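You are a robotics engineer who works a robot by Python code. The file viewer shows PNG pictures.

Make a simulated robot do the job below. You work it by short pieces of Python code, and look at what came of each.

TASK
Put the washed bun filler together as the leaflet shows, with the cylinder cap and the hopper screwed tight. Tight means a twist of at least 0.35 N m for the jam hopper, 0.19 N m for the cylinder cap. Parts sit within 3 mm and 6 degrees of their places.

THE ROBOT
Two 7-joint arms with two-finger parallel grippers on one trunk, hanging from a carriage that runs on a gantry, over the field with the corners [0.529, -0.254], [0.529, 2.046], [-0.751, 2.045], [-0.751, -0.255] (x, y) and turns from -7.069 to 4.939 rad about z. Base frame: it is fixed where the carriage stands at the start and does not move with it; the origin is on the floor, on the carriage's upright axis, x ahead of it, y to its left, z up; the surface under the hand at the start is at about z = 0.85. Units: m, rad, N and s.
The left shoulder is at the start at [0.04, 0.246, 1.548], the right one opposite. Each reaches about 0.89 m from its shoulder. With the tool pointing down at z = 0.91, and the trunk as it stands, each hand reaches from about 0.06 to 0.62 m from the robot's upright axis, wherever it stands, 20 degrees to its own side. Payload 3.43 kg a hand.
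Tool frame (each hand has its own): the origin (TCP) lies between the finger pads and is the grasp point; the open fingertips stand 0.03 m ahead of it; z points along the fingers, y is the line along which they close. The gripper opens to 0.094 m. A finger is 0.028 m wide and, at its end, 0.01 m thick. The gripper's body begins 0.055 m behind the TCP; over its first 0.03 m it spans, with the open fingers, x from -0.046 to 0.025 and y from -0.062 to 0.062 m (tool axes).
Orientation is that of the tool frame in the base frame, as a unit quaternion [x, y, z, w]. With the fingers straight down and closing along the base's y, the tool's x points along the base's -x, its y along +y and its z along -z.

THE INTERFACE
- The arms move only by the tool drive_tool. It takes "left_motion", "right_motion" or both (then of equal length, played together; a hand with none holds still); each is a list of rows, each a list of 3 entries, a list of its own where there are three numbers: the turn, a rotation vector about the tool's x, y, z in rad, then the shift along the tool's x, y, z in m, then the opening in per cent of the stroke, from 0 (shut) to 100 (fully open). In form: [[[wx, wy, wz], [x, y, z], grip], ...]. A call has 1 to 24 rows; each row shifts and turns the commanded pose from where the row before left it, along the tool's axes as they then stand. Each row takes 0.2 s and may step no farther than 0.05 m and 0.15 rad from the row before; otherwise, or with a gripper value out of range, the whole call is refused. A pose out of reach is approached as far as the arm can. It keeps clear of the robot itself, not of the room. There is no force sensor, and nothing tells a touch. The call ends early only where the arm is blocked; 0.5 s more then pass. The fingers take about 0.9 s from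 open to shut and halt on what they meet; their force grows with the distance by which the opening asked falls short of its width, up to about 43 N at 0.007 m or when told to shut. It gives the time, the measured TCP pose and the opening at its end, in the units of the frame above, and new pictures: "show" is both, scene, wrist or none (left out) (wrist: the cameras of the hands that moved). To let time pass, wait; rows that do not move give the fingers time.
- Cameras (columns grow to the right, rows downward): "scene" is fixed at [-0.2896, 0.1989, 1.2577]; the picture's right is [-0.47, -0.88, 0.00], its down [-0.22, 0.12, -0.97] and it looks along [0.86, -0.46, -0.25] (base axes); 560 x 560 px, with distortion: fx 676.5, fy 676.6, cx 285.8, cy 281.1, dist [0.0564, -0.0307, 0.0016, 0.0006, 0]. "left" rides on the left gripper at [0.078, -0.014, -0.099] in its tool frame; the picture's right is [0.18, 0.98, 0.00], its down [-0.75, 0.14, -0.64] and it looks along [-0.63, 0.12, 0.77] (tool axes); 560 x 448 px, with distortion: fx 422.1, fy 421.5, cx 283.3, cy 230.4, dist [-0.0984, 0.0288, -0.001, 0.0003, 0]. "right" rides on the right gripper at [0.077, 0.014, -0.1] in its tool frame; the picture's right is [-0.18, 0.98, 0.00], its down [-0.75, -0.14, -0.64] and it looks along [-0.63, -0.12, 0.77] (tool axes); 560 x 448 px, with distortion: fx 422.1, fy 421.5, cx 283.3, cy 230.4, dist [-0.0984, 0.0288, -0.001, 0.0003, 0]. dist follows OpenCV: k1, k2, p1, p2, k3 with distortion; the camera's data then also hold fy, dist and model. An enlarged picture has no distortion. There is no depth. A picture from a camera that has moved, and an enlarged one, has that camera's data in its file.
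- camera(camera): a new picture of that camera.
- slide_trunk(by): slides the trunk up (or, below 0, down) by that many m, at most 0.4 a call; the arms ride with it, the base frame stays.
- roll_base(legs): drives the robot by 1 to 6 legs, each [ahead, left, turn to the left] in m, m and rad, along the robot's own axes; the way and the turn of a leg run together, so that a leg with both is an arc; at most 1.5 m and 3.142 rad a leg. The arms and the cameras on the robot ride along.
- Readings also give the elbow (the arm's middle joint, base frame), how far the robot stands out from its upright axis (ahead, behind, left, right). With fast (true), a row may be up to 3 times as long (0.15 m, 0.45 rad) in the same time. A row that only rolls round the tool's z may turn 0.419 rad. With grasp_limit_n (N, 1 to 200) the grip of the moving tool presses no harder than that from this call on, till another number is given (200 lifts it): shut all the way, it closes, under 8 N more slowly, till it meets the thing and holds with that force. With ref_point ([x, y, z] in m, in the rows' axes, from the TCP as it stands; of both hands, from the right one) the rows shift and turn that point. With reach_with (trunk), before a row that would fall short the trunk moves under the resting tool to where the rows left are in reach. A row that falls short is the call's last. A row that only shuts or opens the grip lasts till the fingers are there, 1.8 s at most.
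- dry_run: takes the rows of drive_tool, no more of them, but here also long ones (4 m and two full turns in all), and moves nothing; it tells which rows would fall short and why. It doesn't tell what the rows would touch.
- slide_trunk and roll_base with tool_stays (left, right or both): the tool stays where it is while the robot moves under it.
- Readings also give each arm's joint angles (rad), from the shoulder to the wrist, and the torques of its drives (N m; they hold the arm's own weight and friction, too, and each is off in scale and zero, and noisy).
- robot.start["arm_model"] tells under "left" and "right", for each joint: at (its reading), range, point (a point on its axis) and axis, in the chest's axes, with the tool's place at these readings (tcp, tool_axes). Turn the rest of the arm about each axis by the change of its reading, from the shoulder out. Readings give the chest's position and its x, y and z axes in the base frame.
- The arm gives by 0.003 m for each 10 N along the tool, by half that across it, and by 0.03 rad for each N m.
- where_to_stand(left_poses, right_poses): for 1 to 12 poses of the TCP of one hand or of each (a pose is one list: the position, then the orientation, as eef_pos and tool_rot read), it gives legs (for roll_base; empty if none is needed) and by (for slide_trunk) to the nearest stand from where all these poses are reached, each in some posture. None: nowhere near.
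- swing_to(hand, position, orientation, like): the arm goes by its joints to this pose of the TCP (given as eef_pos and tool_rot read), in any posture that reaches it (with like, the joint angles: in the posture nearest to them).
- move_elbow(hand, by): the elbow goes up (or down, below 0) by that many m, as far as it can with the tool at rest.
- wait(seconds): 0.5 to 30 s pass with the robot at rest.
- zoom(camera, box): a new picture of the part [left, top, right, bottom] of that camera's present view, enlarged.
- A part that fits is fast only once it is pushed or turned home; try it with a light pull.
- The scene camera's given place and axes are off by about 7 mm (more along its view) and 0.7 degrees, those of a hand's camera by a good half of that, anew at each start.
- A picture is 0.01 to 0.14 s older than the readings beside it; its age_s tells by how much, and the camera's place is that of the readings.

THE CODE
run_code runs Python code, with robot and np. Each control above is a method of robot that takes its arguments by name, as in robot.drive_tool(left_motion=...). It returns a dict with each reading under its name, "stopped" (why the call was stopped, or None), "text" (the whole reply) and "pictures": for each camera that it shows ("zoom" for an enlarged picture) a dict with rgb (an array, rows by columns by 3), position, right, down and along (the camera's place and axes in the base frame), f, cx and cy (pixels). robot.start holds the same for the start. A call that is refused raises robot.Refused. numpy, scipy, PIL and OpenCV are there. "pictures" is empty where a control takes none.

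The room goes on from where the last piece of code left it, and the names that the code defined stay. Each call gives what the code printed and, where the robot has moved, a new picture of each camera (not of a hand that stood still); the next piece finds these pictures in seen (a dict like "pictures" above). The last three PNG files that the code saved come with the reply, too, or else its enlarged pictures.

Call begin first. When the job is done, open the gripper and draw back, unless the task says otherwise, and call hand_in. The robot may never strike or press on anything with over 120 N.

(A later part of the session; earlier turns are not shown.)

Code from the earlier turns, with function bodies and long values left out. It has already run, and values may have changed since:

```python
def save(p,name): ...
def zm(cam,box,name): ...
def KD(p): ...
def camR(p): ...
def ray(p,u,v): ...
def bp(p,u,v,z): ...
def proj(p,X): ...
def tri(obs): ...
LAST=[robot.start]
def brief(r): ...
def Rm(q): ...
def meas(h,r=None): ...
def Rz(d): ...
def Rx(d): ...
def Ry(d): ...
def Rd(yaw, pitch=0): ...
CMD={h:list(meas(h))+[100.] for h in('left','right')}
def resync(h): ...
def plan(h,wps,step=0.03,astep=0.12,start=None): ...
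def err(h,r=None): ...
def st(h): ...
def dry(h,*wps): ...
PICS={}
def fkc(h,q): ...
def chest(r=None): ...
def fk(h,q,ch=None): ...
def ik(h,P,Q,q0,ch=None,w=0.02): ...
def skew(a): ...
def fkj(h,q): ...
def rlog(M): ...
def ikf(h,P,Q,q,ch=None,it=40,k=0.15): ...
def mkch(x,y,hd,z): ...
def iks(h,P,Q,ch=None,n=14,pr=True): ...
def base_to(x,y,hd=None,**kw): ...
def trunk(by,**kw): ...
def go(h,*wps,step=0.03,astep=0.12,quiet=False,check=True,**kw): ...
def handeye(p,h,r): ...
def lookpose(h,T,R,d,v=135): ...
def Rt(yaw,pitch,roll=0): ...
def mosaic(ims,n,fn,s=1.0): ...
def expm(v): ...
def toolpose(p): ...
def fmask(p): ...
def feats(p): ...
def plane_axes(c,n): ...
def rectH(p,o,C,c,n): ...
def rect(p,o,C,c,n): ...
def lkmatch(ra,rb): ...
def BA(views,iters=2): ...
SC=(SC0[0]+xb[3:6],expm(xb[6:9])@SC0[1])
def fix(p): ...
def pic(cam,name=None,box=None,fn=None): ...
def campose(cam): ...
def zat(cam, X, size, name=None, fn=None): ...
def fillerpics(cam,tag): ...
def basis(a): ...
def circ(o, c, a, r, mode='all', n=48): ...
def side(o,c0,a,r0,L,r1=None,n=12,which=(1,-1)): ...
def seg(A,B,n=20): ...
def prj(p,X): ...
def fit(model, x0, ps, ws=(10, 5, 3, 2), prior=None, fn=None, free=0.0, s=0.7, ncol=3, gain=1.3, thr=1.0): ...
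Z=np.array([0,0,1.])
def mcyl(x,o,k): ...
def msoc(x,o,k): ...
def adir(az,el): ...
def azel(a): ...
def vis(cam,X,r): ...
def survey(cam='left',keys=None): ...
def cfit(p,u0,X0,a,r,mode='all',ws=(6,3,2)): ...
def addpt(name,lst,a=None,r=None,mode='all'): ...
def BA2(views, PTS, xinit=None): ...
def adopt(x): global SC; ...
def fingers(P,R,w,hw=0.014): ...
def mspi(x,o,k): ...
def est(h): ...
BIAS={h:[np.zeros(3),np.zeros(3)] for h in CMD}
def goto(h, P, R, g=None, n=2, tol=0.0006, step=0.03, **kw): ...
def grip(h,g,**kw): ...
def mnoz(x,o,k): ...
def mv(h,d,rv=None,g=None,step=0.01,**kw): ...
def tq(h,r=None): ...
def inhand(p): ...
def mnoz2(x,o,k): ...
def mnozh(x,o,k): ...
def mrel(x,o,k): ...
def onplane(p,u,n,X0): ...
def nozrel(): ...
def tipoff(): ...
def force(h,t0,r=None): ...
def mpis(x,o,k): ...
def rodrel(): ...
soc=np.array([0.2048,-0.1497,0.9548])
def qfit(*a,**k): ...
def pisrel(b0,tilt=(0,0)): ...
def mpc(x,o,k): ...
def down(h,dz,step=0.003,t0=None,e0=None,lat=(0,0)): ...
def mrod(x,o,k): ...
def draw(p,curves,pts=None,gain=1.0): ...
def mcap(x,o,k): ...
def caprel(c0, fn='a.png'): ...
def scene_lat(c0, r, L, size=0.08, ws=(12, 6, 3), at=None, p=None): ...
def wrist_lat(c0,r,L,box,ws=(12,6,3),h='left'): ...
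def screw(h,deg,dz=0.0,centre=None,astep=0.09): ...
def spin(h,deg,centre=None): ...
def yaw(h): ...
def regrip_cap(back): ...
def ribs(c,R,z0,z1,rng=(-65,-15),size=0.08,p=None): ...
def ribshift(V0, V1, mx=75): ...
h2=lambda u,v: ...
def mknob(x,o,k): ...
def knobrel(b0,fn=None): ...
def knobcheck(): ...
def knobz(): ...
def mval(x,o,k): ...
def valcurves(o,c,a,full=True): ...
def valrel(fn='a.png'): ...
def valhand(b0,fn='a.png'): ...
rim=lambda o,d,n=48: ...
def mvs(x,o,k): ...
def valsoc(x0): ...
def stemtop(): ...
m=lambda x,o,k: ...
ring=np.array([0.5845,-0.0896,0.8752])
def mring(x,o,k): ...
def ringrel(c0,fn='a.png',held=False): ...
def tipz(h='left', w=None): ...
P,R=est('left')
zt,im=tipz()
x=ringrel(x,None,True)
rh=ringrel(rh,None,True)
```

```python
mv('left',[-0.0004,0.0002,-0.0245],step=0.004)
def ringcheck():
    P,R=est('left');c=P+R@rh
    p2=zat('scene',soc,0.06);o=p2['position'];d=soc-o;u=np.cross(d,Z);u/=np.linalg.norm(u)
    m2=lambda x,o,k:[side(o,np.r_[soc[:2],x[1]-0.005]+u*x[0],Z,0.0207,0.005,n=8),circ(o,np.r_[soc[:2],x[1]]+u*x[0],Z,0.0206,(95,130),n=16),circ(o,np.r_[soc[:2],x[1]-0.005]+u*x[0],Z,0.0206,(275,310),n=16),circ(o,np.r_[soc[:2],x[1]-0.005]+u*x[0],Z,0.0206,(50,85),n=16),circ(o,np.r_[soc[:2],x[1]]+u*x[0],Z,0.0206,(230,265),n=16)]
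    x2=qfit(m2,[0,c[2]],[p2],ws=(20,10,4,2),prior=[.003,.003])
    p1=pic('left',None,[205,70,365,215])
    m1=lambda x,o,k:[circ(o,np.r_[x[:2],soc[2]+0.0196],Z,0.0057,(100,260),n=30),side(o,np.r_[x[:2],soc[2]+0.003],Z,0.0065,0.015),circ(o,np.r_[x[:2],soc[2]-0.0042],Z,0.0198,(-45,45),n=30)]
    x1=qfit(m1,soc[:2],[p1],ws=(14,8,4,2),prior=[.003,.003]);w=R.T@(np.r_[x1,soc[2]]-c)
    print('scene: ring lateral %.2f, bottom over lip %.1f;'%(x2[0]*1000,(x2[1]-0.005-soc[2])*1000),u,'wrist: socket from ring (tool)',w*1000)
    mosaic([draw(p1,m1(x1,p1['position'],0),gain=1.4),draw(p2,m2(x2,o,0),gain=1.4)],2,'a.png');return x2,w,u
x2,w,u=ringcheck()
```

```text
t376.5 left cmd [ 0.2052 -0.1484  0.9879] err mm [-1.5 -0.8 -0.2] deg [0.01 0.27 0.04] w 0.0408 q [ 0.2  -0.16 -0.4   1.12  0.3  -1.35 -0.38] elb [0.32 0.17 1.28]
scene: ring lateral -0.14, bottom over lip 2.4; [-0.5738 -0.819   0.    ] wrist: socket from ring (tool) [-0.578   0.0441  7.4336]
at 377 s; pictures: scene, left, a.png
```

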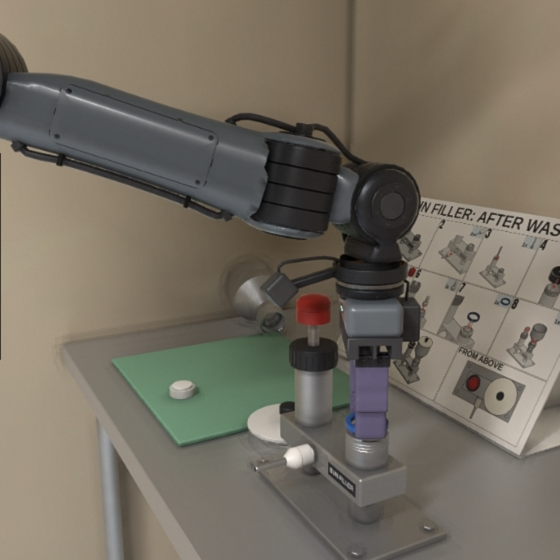

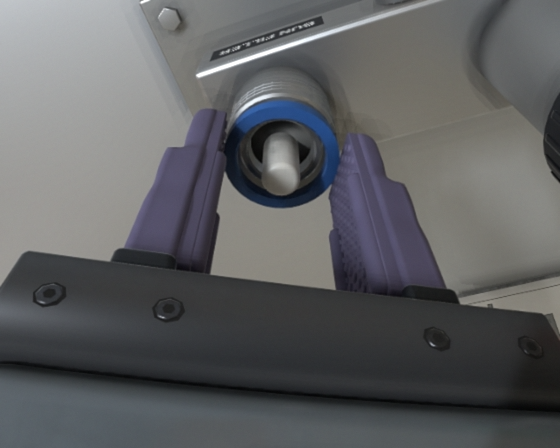

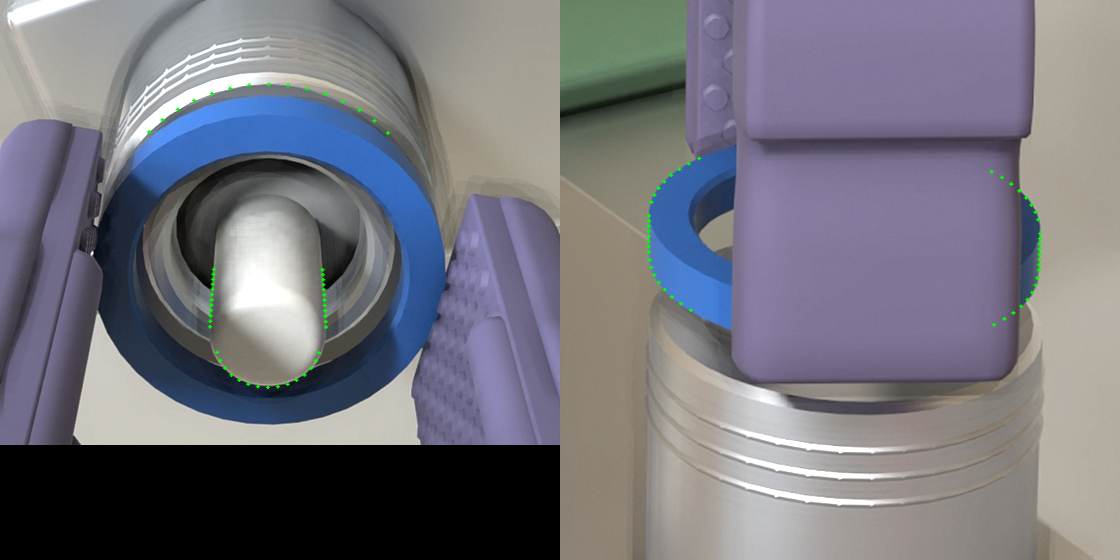

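```python
t0p=tq('left');e0=est('left')[0]-CMD['left'][0]
for dz in(0.0025,0.002,0.002,0.0015):
    lag,F=down('left',dz,0.001,t0p,e0,lat=(0,-0.0001));x2,w,u=ringcheck()
    if lag[2]>2.5: break
ringrel(rh,None,True);
```

```text
z 0.9840 xy [ 0.2029 -0.148 ] lag [-1.4  1.2 -0.4] F [-0.3  0.4 -0.9] w 0.0408
scene: ring lateral -0.87, bottom over lip -0.2; [-0.5738 -0.819   0.    ] wrist: socket from ring (tool) [-0.7055  0.985   4.5712]
z 0.9820 xy [ 0.2036 -0.1493] lag [-0.7  0.  -0.4] F [ 0.1 -0.4 -0.8] w 0.0408
scene: ring lateral 0.02, bottom over lip -1.9; [-0.5738 -0.819   0.    ] wrist: socket from ring (tool) [ 0.1093 -0.0056  2.5792]
z 0.9806 xy [ 0.203  -0.1491] lag [-1.2  0.3  0.2] F [-0.8 -0.1 -0.7] w 0.0408
scene: ring lateral 0.05, bottom over lip -3.8; [-0.5738 -0.819   0.    ] wrist: socket from ring (tool) [0.6618 0.0381 1.1637]
z 0.9805 xy [ 0.2029 -0.1493] lag [-1.3  0.2  1.7] F [-0.3 -1.6 -5.9] w 0.0408
scene: ring lateral 0.13, bottom over lip -3.9; [-0.5738 -0.819   0.    ] wrist: socket from ring (tool) [0.2882 1.5398 1.1415]
ring top in tool [-0.4197  0.1793 24.7385]
at 380 s; pictures: scene, left, a.png
```

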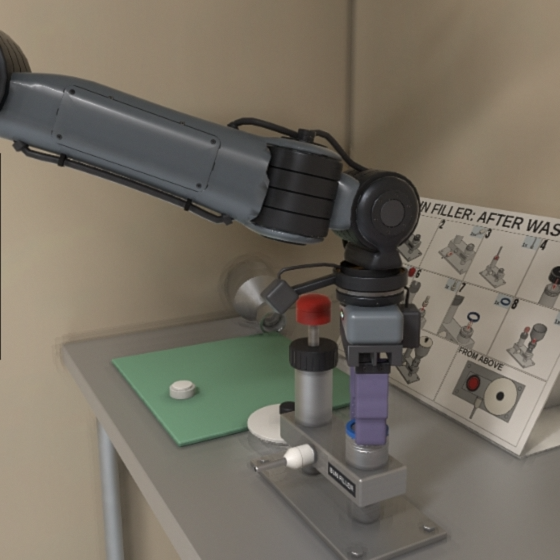

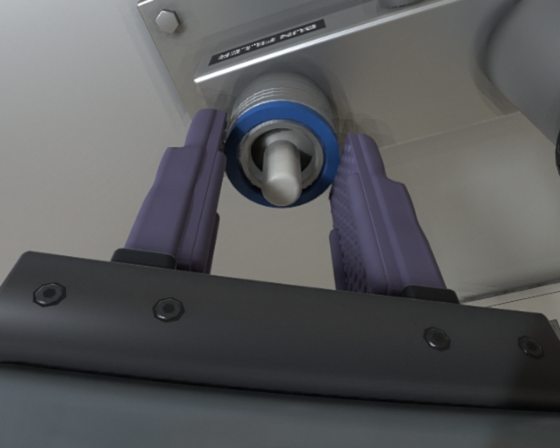

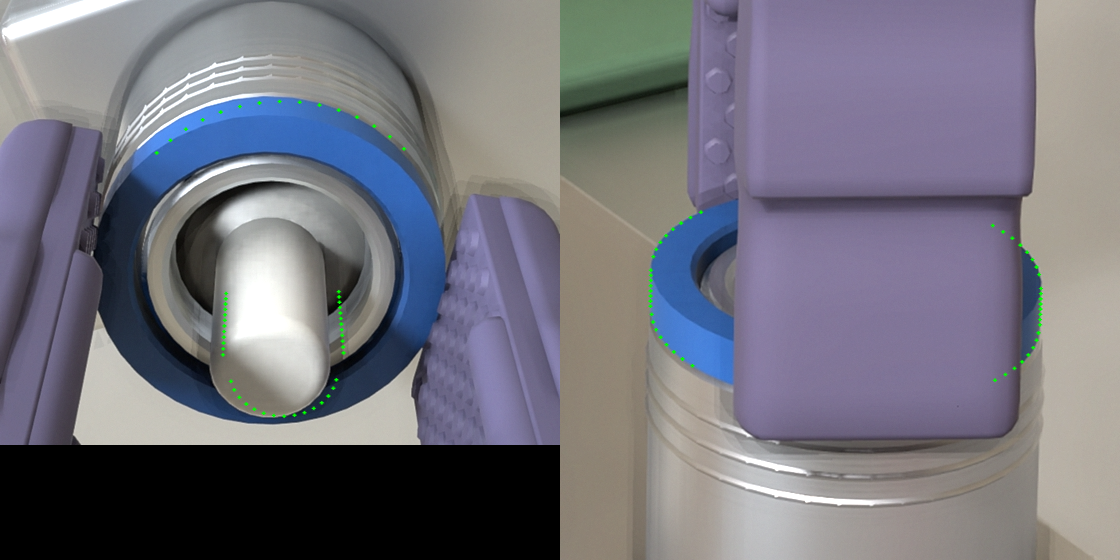

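```python
mv('left',[0,0,0.001],quiet=True)
grip('left',56)
mv('left',[0,0,0.04],step=0.008)
p1=zat('left',soc,0.06,fn='a.png');p2=zat('scene',soc,0.06,fn='b.png')
# hopper shape and pose from the earlier views
hs=zat('scene',[0.845,-0.37,0.905],0.16,'Shop2','c.png')
```

```text
grip 0.0528 None
t382.8 left cmd [ 0.2052 -0.1488  1.0209] err mm [ 0.1 -0.8  0. ] deg [0.01 0.27 0.04] w 0.0528 q [ 0.18 -0.13 -0.44  1.25  0.32 -1.46 -0.38] elb [0.33 0.18 1.28]
at 383 s; pictures: scene, left, a.png, b.png, c.png
```

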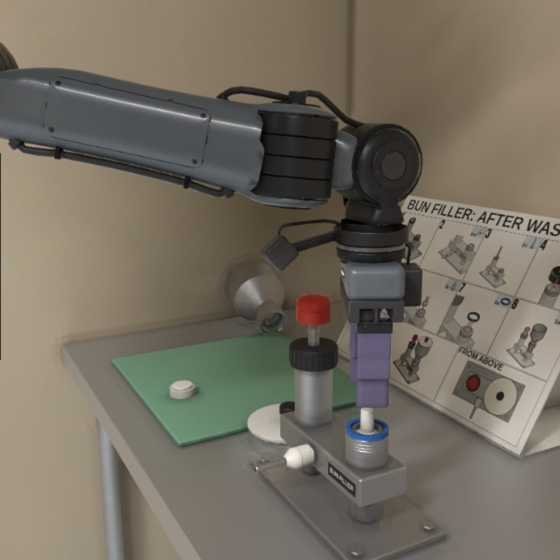

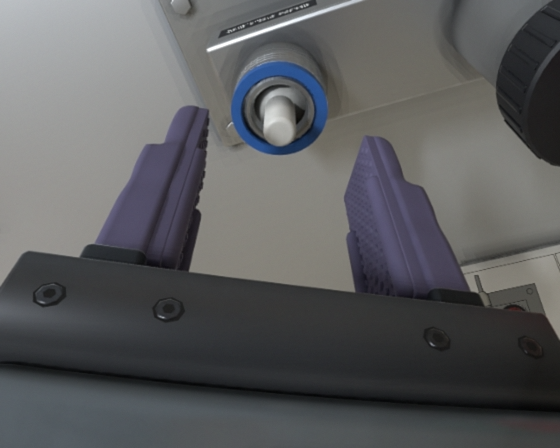

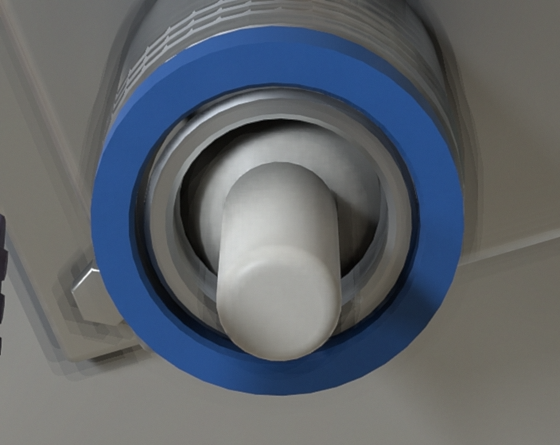

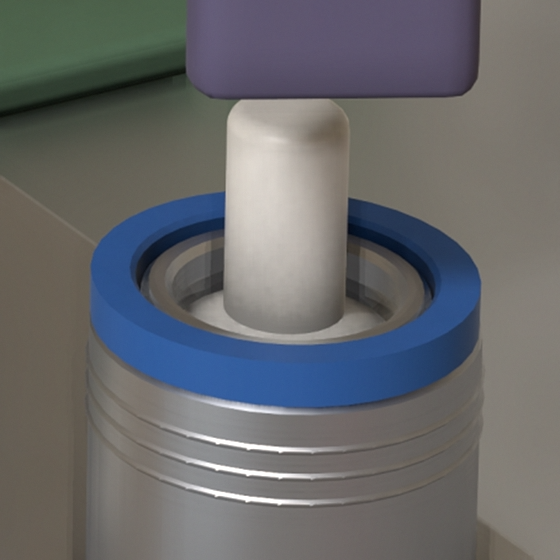

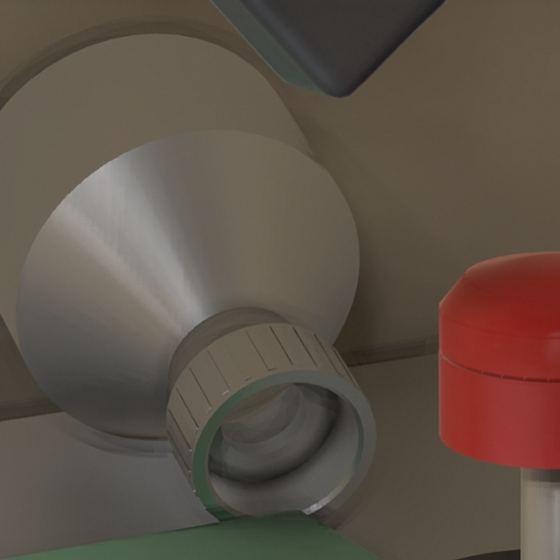

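```python
pw=PICS['L4z'];ps=PICS['Shop2']
hb,e=tri([(pw,268,104),(ps,283,447)]);print(hb,e)
hj,e=tri([(pw,396,223),(ps,188,285)]);print(hj,e,np.linalg.norm(hj-hb),np.degrees(azel(hj-hb)))
def mhop(x,o,k):
    c=x[:3];a=adir(x[3],x[4]);Rn,hn,rk,hk,R,hc,H,ri=x[5:13]
    if k==0: return [circ(o,c,a,Rn,(-75,75)),side(o,c,a,Rn,hn,n=8),circ(o,c+a*hn,a,Rn,(-70,70)),side(o,c+a*(hn+0.003),a,rk,hk-hn-0.003,n=6),circ(o,c+a*hk,a,rk,(-70,70)),side(o,c+a*hk,a,rk,hc-hk,R),circ(o,c+a*hc,a,R,(-75,75)),side(o,c+a*hc,a,R,H-hc),circ(o,c+a*H,a,R,(-75,0) ),circ(o,c+a*H,a,R,(0,75))]
    return [circ(o,c,a,Rn,(-140,140)),circ(o,c,a,ri),circ(o,c+a*hn,a,Rn,(-50,50)),circ(o,c+a*hc,a,R,(-130,130),n=80),circ(o,c+a*H,a,R,(-60,60))]
xH=fit(mhop,np.r_[hb,azel(hj-hb),0.026,0.022,0.018,0.035,0.05,np.linalg.norm(hj-hb),0.125,0.022],[pw,ps],ws=(14,10,6,3,2),fn='a.png',s=1.3,ncol=2,free=0.0007,prior=[.005]*3+[.1,.1]+[.006]*8,gain=1.6);print(np.degrees(xH[3:5]))
```

```text
[ 0.7813 -0.3373  0.8771] [0.0005 0.0005]
[ 0.868  -0.35    0.9004] [0.0012 0.0012] 0.09067353602135542 [-8.3665 14.8671]
fit [ 0.7788 -0.337   0.8764 -0.1496  0.2755  0.0264  0.0251  0.0158  0.0323  0.0519  0.0901  0.137   0.0228] med res mm 0.066 ('shifts', [[-0.0, -1.2, -1.0], [0.0, 0.0, 0.1]])
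[-8.573  15.7828]
at 383 s; pictures: a.png
```

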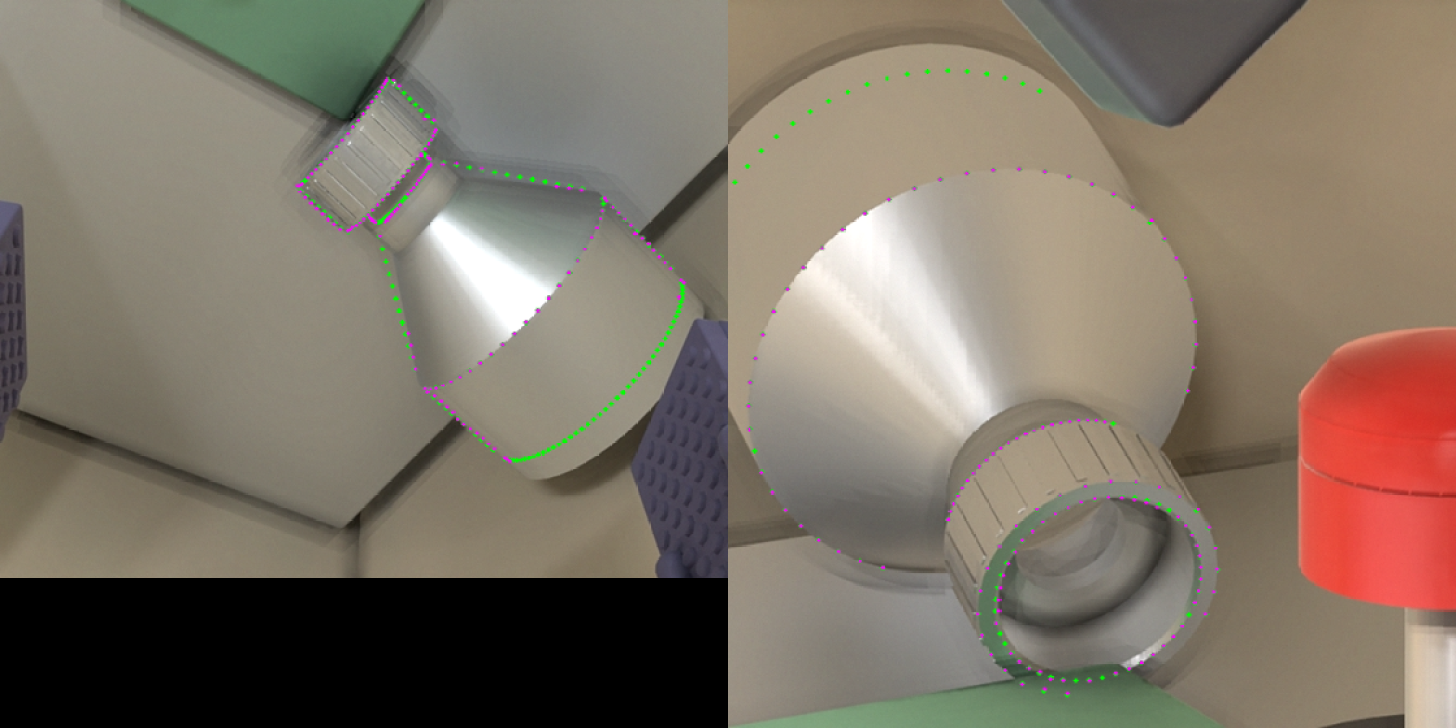

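```python
ha=adir(xH[3],xH[4]);hB=xH[:3].copy();hyaw=np.degrees(xH[3])
q=LAST[0]['left_joint angles'];c1=mkch(0.28,0.12,-89,1.52)
for P,R in(([0.6,-0.2,1.0],Rd(20)),([0.79,-0.339,1.0],Rd(hyaw)),([0.79,-0.339,0.893],Rd(hyaw)),([0.72,-0.31,1.0],Rd(hyaw,-10)),([0.62,-0.25,1.02],Rd(-50,-30)),([0.56,-0.25,1.02],Rd(-80,-55))):
    q,e,m,pts=ikf('left',P,R,q,c1,it=100,k=0.05);print(np.round(q,2),round(e,4),round(m,2),pts[3])
go('left',([0.205,-0.13,1.05],Rd(62)),([0.22,-0.02,1.06],Rd(50)),([0.46,-0.02,1.08],Rd(10),85))
base_to(0.28,0.12);trunk(-0.08);BIAS['left']=[np.zeros(3),np.zeros(3)]
go('left',([0.70,-0.29,1.03],Rd(hyaw)),([0.785,-0.338,1.01],Rd(hyaw)))
pic('left',None,[130,0,430,260],'a.png');
```

```text
[-0.29  0.    0.11  1.95  0.35 -1.67 -1.69] 0.0 0.34 [0.5303 0.1519 1.1866]
[ 0.28  0.17  0.57  1.27 -0.28 -1.6  -2.04] 0.0 0.4 [ 0.6037 -0.0315  1.2094]
[ 0.34  0.31  0.4   0.81 -0.41 -1.22 -1.83] 0.0 0.71 [ 0.6444 -0.0471  1.229 ]
[ 0.05  0.17  0.32  1.57 -0.39 -1.58 -1.66] 0.0 0.42 [0.5954 0.0407 1.1896]
[-0.17  0.82 -0.48  2.01 -0.29 -1.31 -1.41] 0.0 0.5 [0.7649 0.103  1.2777]
[ 0.04  0.9  -1.27  1.94  1.02 -0.73 -2.43] 0.0 0.45 [0.7738 0.0698 1.2864]
t386.3 left cmd [ 0.46 -0.02  1.08] err mm [-1.1 -0.7  1.9] deg [0.33 0.14 0.1 ] w 0.0799 q [-0.27 -0.09  0.26  1.94 -0.16 -1.67 -1.53] elb [0.36 0.33 1.27]
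t 388.2 stopped None
left [ 0.5992 -0.2052  1.0805] [ 0.996  0.087 -0.001 -0.003] w 0.0799 q [-0.267 -0.089  0.257  1.943 -0.157 -1.669 -1.532] elb [0.5075 0.1441 1.2702]
right [-0.1173 -0.3121  1.3662] [0.7   0.715 0.    0.   ] w 0.0939 q [-0.539  2.33   0.171  2.009 -0.853  0.374  2.429] elb [-0.2031 -0.0807  1.7916]
base [0.2813, 0.1224, -1.548] out [0.477, 0.094, 0.411, 0.571] chest [0.2828, 0.1184, 1.6031]
t 389.7 stopped None
left [ 0.5984 -0.2059  1.0013] [ 0.996  0.087  0.    -0.003] w 0.0799 q [-0.269 -0.089  0.258  1.944 -0.157 -1.669 -1.532] elb [0.5053 0.1426 1.1887]
right [-0.1173 -0.3144  1.2871] [0.7   0.715 0.    0.   ] w 0.0939 q [-0.539  2.328  0.171  2.007 -0.853  0.374  2.429] elb [-0.2033 -0.077   1.7101]
base [0.2829, 0.1204, -1.55] out [0.477, 0.094, 0.411, 0.572] chest [0.2826, 0.1184, 1.5239]
t392.7 left cmd [ 0.785 -0.338  1.01 ] err mm [-0.8  1.9 -0.1] deg [-0.11  0.01  0.08] w 0.0799 q [ 0.27  0.15  0.57  1.32 -0.33 -1.63 -2.  ] elb [ 0.6  -0.03  1.21]
at 393 s; pictures: scene, right, left, a.png
```

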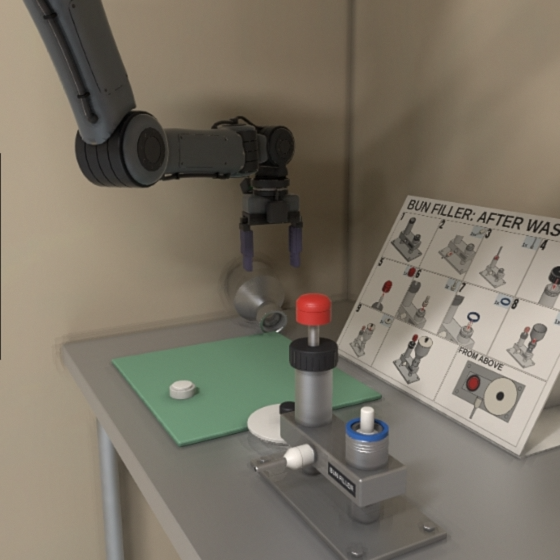

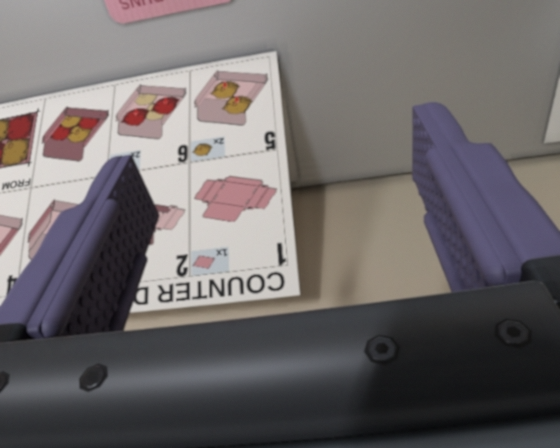

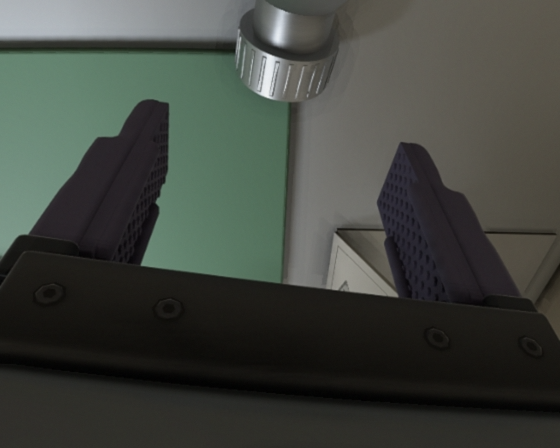

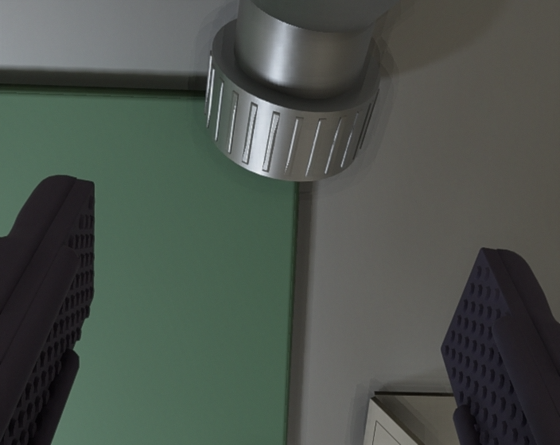

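```python
xH=fit(mhop,np.r_[xH[:5],0.0264,0.025,0.019,0.043,0.052,0.090,0.150,0.0228],[pw,ps],ws=(8,6,3,2),fn='b.png',s=1.0,ncol=2,free=0.0007,prior=[.003]*3+[.05,.05]+[.003]*8,gain=1.6);print(np.degrees(xH[3:5]))
ha=adir(xH[3],xH[4]);hB=xH[:3].copy();hyaw=np.degrees(xH[3]);Rg=Rd(hyaw)
HS=dict(zip(['Rn','hn','rk','hk','R','hc','H','ri'],xH[5:13]))
def nutrel(fn='a.png'):
    p=zat('left',hB+ha*0.02,0.095);P,R=p['tool'];Rn,hn,rk,hk=[HS[k] for k in('Rn','hn','rk','hk')]
    def m(x,o,k):
        c=x[:3];a=adir(x[3],xH[4]);return [circ(o,c,a,Rn,(-65,65),n=60),circ(o,c+a*hn,a,Rn,(-60,60),n=60),side(o,c,a,Rn,hn,n=8),circ(o,c+a*hk,a,rk,(-60,60)),side(o,c+a*(hn+0.002),a,rk,hk-hn-0.002,n=8)]
    x=qfit(m,np.r_[hB,xH[3]],[p],ws=(14,8,4,2),prior=[.003,.003,.0005,.02],fn=fn,s=1,ncol=1,gain=1.5)
    b=R.T@(x[:3]+ha*hn/2-P);print('nut centre in tool',b*1000,'az',np.degrees(x[3]));return b
nc=hB+ha*HS['hn']/2;print(nc)
goto('left',nc+Z*0.07,Rg,tol=0.0015,n=1,step=0.015)
b=nutrel()
```

```text
fit [ 0.7789 -0.337   0.8764 -0.1501  0.2742  0.0264  0.0252  0.0199  0.0453  0.0519  0.0902  0.1504  0.0227] med res mm 0.054 ('shifts', [[-0.0, -1.5, -1.4], [0.0, 0.0, 0.0]])
[-8.601  15.7102]
[ 0.7908 -0.3388  0.8798]
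t394.2 left at [ 0.7899 -0.3383  0.9497] off [-1.   0.6 -0.2] [-0.07  0.01  0.11] bias [0. 0. 0.] w 0.0799 q [ 0.28  0.21  0.51  1.1  -0.31 -1.44 -1.98] elb [ 0.62 -0.03  1.21]
nut centre in tool [-0.9325  0.8561 71.7434] az -8.285396722285146
at 394 s; pictures: scene, left, b.png, a.png
```

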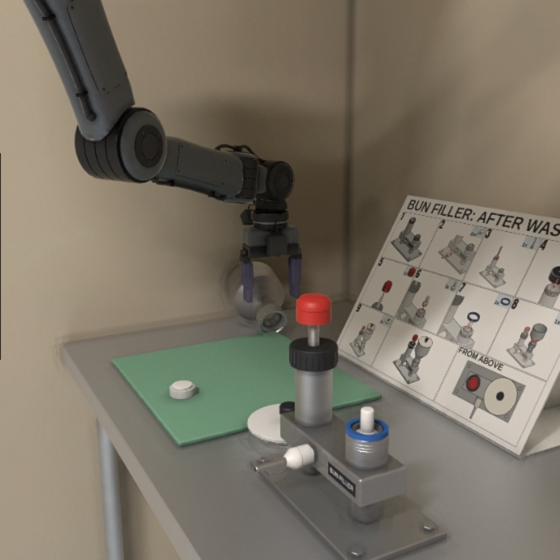

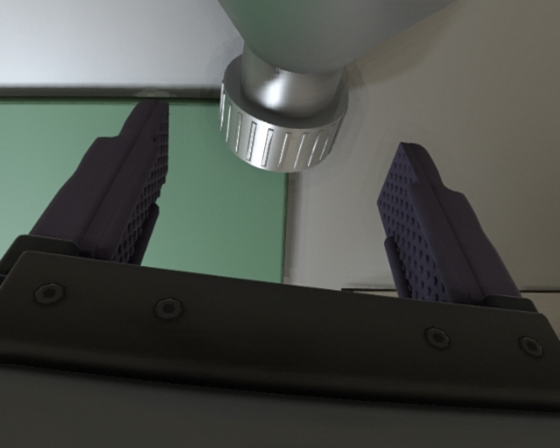

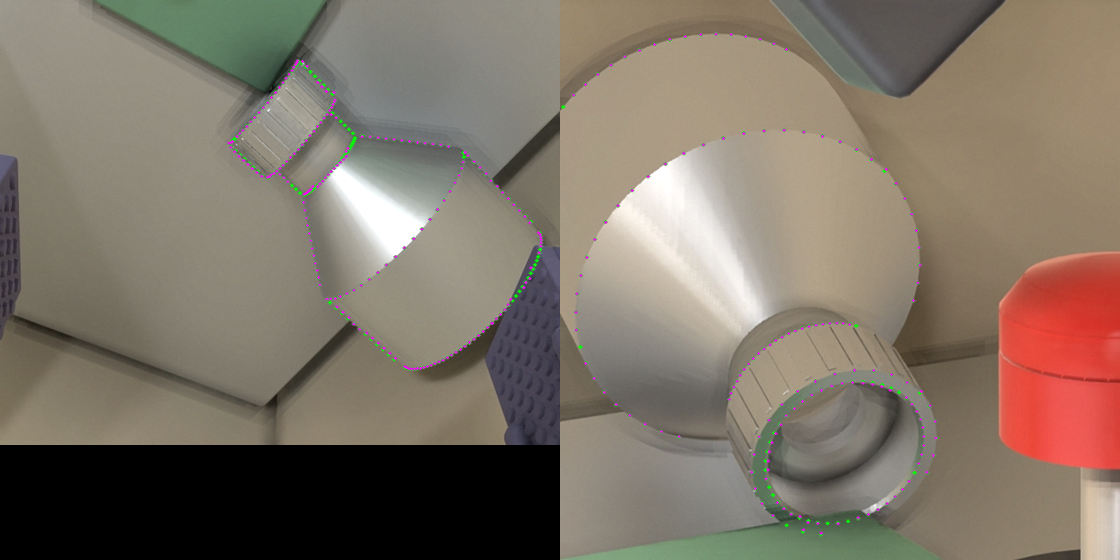

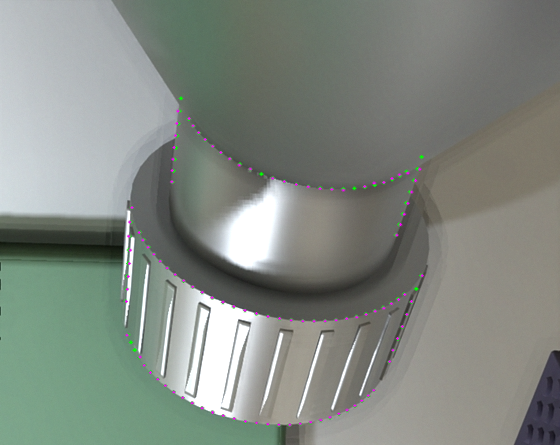

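```python
tg=np.array([0.0,0,0.016])
mv('left',Rg@(b-tg-[0,0,0.01]),rv=[0,0,0.2],g=78,step=0.008);b=nutrel()
mv('left',Rg@(b-tg),step=0.003);b=nutrel()
if abs(b[1])>0.0007: mv('left',Rg@[0,b[1],0]);b=nutrel()
tq0=tq('left');print(tq0)
grip('left',62);grip('left',0,grasp_limit_n=8);grip('left',0,grasp_limit_n=200)
g0=pic('left',None,[150,0,420,250],'b.png');s0=zat('scene',[0.845,-0.355,0.92],0.19,fn='c.png');print(tq('left'))
```

```text
t395.9 left cmd [ 0.7898 -0.3396  0.9041] err mm [-1.6  1.1 -0.6] deg [ 0.01  0.11 -0.09] w 0.0727 q [ 0.32  0.25  0.45  0.89 -0.28 -1.28 -1.98] elb [ 0.63 -0.04  1.22]
nut centre in tool [ 0.3608  0.698  25.332 ] az -8.55532686787604
t397.0 left cmd [ 0.79   -0.3403  0.8948] err mm [ 0.4 -0.5 -0.4] deg [ 0.01  0.11 -0.09] w 0.0727 q [ 0.33  0.26  0.44  0.84 -0.27 -1.25 -1.98] elb [ 0.63 -0.04  1.23]
nut centre in tool [-0.7391 -0.0662 16.8315] az -8.621441979608768
[ 9.86 11.05  0.72  7.29  0.2   0.01  0.19]
grip 0.0579 None
grip 0.0519 None
grip 0.0512 None
[ 9.92  9.92  0.89  7.31 -0.02 -0.12  0.05]
at 400 s; pictures: scene, left, a.png, b.png, c.png
```

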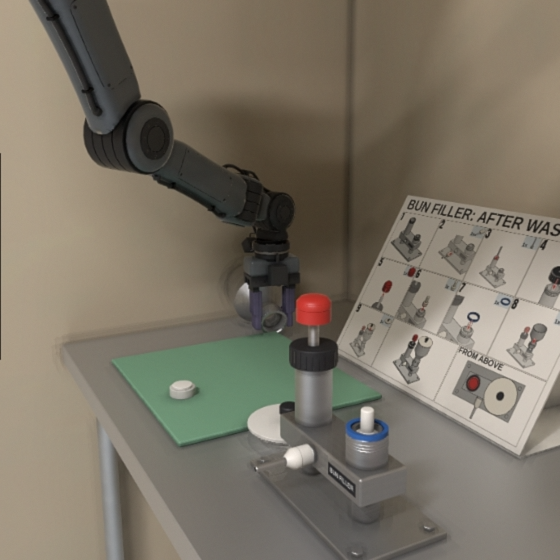

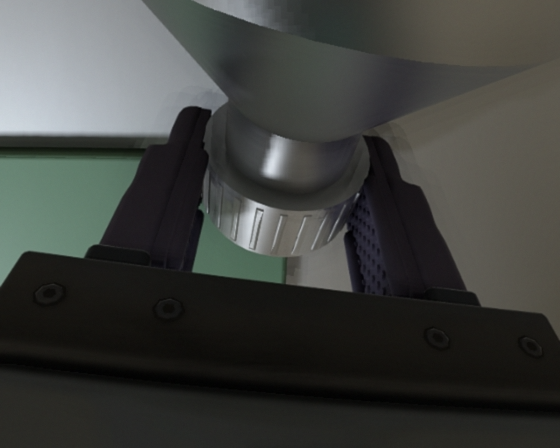

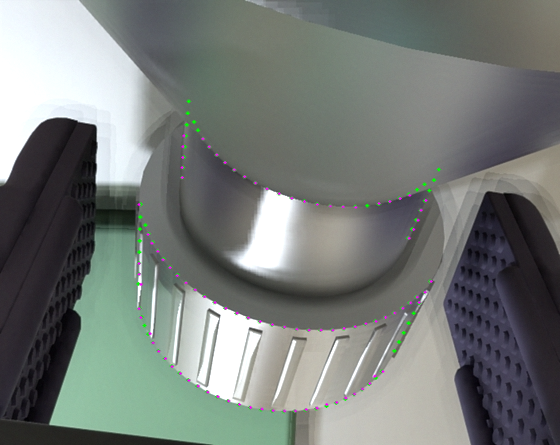

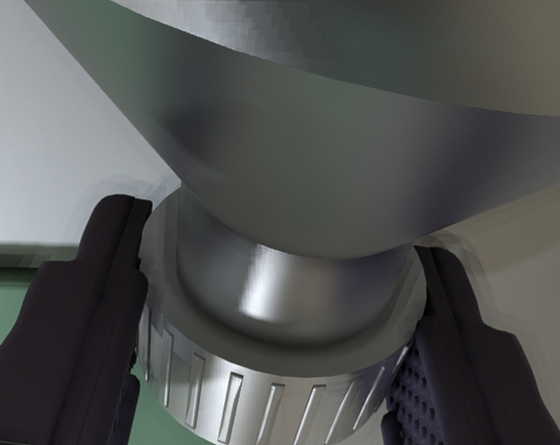

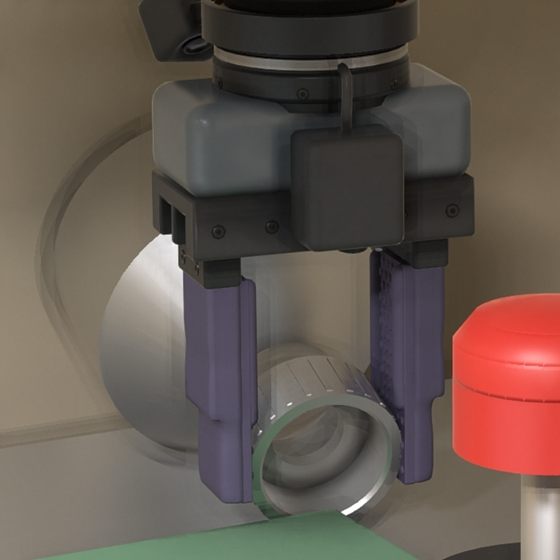

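```python
def hophand(x0,fn='a.png',ws=(10,6,3,2)):
    q=inhand(pic('left',None,[110,0,470,285]));Rn,hn,rk,hk,R,hc=[HS[k] for k in('Rn','hn','rk','hk','R','hc')]
    def m(x,o,k):
        c=x[:3];a=np.array([np.cos(x[3]),x[4],-np.sin(x[3])]);a/=np.linalg.norm(a)
        return [circ(o,c,a,Rn,(-50,50),n=50),circ(o,c+a*hn,a,Rn,(-50,50),n=50),circ(o,c+a*hk,a,rk,(-55,55)),side(o,c+a*hk,a,rk,hc-hk,R,n=16),circ(o,c+a*hc,a,R,(-40,40),n=60)]
    x=qfit(m,x0,[q],ws=ws,prior=[.002,.002,.002,.05,.03],fn=fn,s=1,ncol=1,gain=1.5);print('hopper bottom in tool',x[:3]*1000,'el, side',np.degrees(x[3:]));return x
x0=np.r_[b-0.0126*np.array([np.cos(xH[4]),0,-np.sin(xH[4])]),xH[4],0]
hh=hophand(x0)
mv('left',[-0.001,0,0.006],step=0.002);hh=hophand(hh)
mv('left',[-0.002,0,0.010],step=0.003);hh=hophand(hh);print(tq('left'))
zat('scene',[0.845,-0.355,0.92],0.19,fn='c.png');
```

```text
hopper bottom in tool [-11.3032   0.2809  20.0812] el, side [15.6299 -0.5413]
t401.1 left cmd [ 0.789  -0.3403  0.9008] err mm [ 0.2 -0.3 -2.4] deg [-0.11  0.12  0.03] w 0.0512 q [ 0.33  0.26  0.44  0.86 -0.28 -1.26 -1.98] elb [ 0.63 -0.05  1.22]
hopper bottom in tool [-11.2911   0.2873  20.0723] el, side [15.6242 -0.5452]
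t402.8 left cmd [ 0.787  -0.3403  0.9108] err mm [-2.   1.7 -0.7] deg [0.03 0.46 0.03] w 0.0512 q [ 0.31  0.23  0.47  0.94 -0.25 -1.32 -2.02] elb [ 0.62 -0.04  1.22]
hopper bottom in tool [-11.3722   0.288   20.1329] el, side [15.5527 -0.5159]
[10.96 11.81 -0.19  9.91  0.08  0.13  0.03]
at 403 s; pictures: scene, left, a.png, c.png
```

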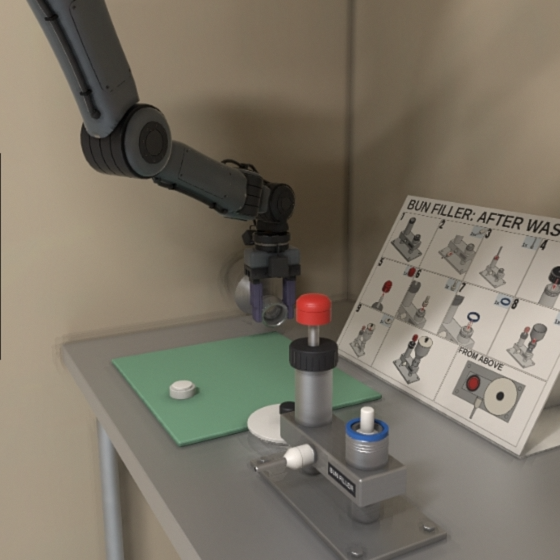

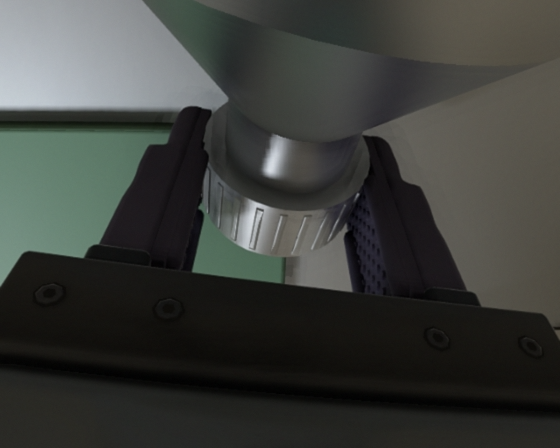

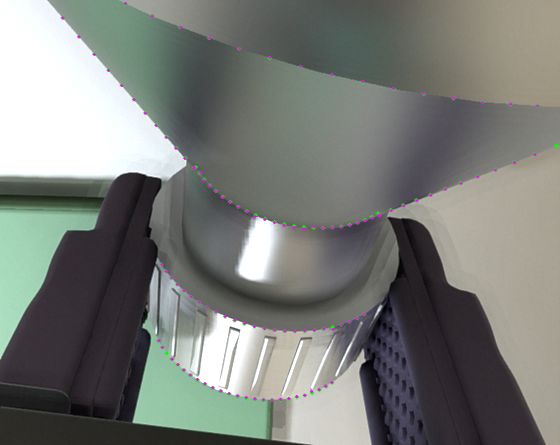

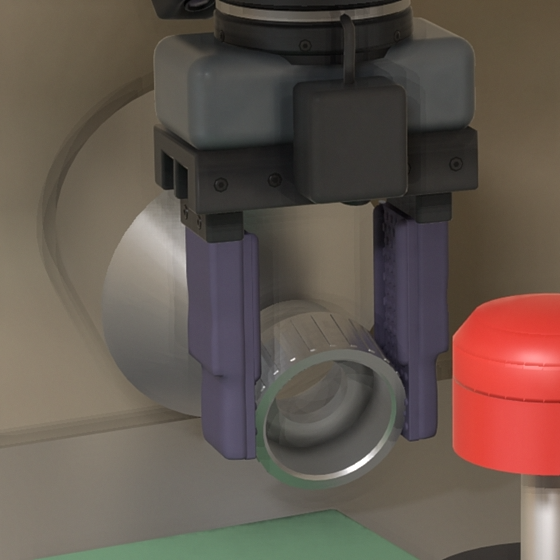

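```python
go('left',([0.775,-0.335,0.93],Rd(hyaw,-3)),([0.72,-0.30,0.96],Rd(hyaw-5,-12)),([0.63,-0.25,0.98],Rd(-45,-30)),step=0.015,astep=0.06)
hh=hophand(hh,None)
r=base_to(0.24,0.28,tool_stays='left');BIAS['left']=[np.zeros(3),np.zeros(3)]
hh=hophand(hh,None)
Ru=Rd(-90,-(90-np.degrees(hh[3])))
q=LAST[0]['left_joint angles']
for P,R,c in(([0.53,-0.17,0.99],Rd(-75,-55),None),([0.47,-0.12,1.0],Ru,None),([0.47,-0.12,1.0],Ru,mkch(0.08,0.39,-89,1.52)),([0.3,-0.03,1.0],Ru,mkch(0.08,0.39,-89,1.52)),([0.205,-0.13,0.96],Ru,mkch(0.08,0.39,-89,1.52))):
    q,e,m_,pts=ikf('left',P,R,q,c,it=100,k=0.05);print(np.round(q,2),round(e,4),round(m_,2),pts[3])
```

```text
t406.9 left cmd [ 0.63 -0.25  0.98] err mm [0.8 0.2 0. ] deg [ 0.2  -0.05  0.15] w 0.0512 q [-0.18  0.73 -0.56  1.88  0.17 -1.26 -1.76] elb [0.74 0.11 1.26]
hopper bottom in tool [-10.9784   0.2644  19.9102] el, side [15.605  -0.4938]
t 411.0 stopped None
left [ 0.6296 -0.2475  0.9788] [ 0.892 -0.369  0.241  0.1  ] w 0.0512 q [ 0.175  0.482 -0.379  1.408 -0.077 -1.169 -1.902] elb [0.6332 0.1645 1.2268]
right [-0.1613 -0.1518  1.2868] [0.699 0.715 0.    0.   ] w 0.0939 q [-0.539  2.328  0.171  2.007 -0.853  0.374  2.429] elb [-0.2448  0.0797  1.7111]
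base [0.2371, 0.2809, -1.544] out [0.578, 0.094, 0.469, 0.572] chest [0.2389, 0.2796, 1.5246]
hopper bottom in tool [-11.0271   0.2567  19.9731] el, side [15.5823 -0.473 ]
[ 0.23  0.79 -1.27  1.68  0.81 -0.8  -2.2 ] 0.0 0.66 [0.7059 0.1826 1.2726]
[-0.09  0.64 -1.09  1.63  0.97 -0.16 -2.54] 0.0 0.46 [0.6669 0.2603 1.2368]
[ 0.11  0.83 -0.98  1.37  0.66 -0.08 -2.15] 0.0 0.8 [0.5604 0.315  1.2757]
[-0.04  0.62 -1.1   1.61  0.96 -0.2  -2.54] 0.0 0.46 [0.5014 0.3549 1.2279]
[ 0.29  0.29 -1.31  1.11  0.94 -0.29 -2.37] 0.0 0.53 [0.3963 0.253  1.2027]
at 411 s; pictures: scene, right, left, 1232_zoom.png, 1234_zoom.png
```

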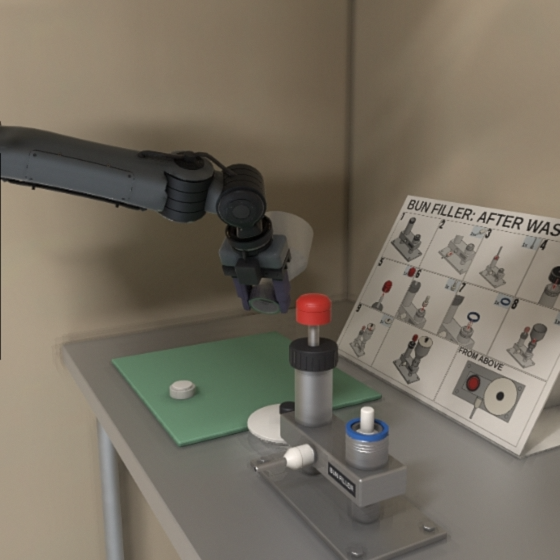

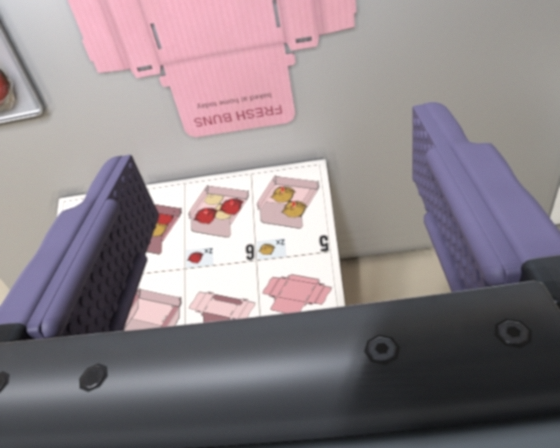

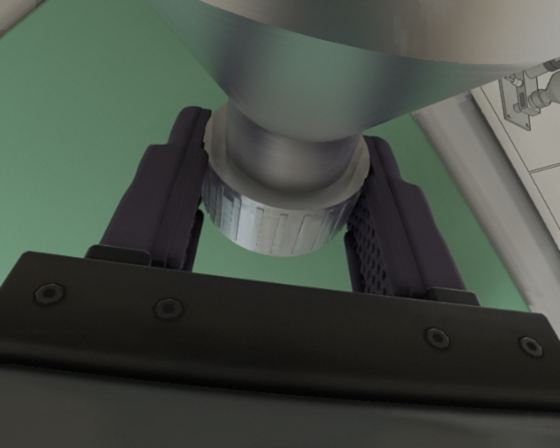

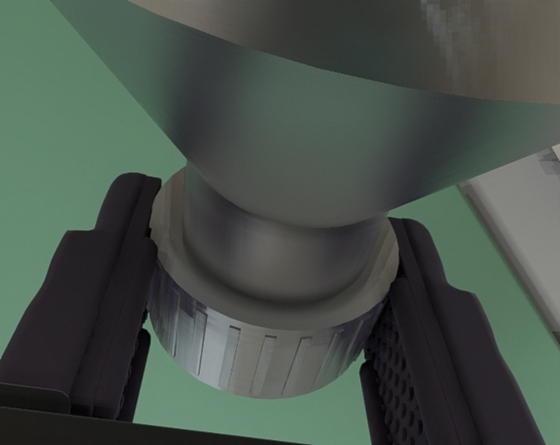

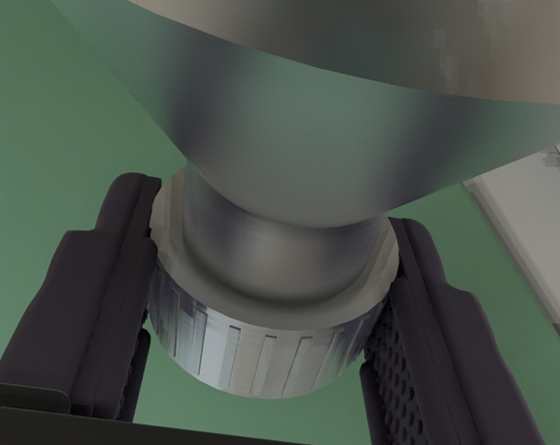

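```python
go('left',([0.54,-0.18,0.995],Rd(-75,-55)),([0.48,-0.12,1.005],Ru),step=0.015,astep=0.06)
r=base_to(0.08,0.39,tool_stays='left');BIAS['left']=[np.zeros(3),np.zeros(3)]
hh=hophand(hh,None)
ah=np.array([np.cos(hh[3]),hh[4],-np.sin(hh[3])]);ah/=np.linalg.norm(ah)
Ru=Rd(-90,-(90-np.degrees(hh[3])));print(Ru@ah)
go('left',([0.44,-0.02,1.01],Ru),([0.21,-0.02,1.012],Ru),step=0.02)
Pu=soc-Ru@hh[:3];print(Pu)
goto('left',Pu+Z*0.033,Ru,tol=0.001,n=1,step=0.012)
p1=pic('left',None,[150,60,420,300],'a.png');p2=zat('scene',soc+Z*0.085,0.22,fn='b.png')
```

```text
t415.4 left cmd [ 0.48  -0.12   1.005] err mm [1.2 0.1 1.4] deg [-0.    0.06 -0.05] w 0.0512 q [ 0.05  0.73 -1.31  1.64  1.09 -0.25 -2.45] elb [0.69 0.23 1.25]
t 419.6 stopped None
left [ 0.4803 -0.1222  1.0057] [-0.563  0.563 -0.427 -0.428] w 0.0512 q [ 0.218  0.885 -1.171  1.358  0.737 -0.129 -2.049] elb [0.5739 0.2979 1.2938]
right [-0.3179 -0.0445  1.2861] [0.699 0.715 0.    0.   ] w 0.0939 q [-0.539  2.328  0.171  2.009 -0.853  0.374  2.429] elb [-0.4041  0.1883  1.7115]
base [0.0816, 0.3848, -1.548] out [0.551, 0.094, 0.566, 0.572] chest [0.082, 0.3868, 1.5236]
hopper bottom in tool [-11.4084   0.2666  20.1639] el, side [15.3589 -0.4297]
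[0.0075 0.     1.    ]
t423.7 left cmd [ 0.21  -0.02   1.012] err mm [ 0.  -2.   0.1] deg [ 0.22  0.06 -0.05] w 0.0512 q [ 0.06  0.45 -1.3   1.57  1.13 -0.29 -2.67] elb [0.45 0.33 1.21]
[ 0.2051 -0.1333  0.9711]
t426.6 left at [ 0.2045 -0.1338  1.0036] off [-0.6 -0.5 -0.6] [-0.3  -0.14  0.09] bias [ 1.1 -1.4  1.6] w 0.0512 q [ 0.24  0.33 -1.2   1.31  0.92 -0.31 -2.53] elb [0.42 0.27 1.21]
at 427 s; pictures: scene, right, left, a.png, b.png
```

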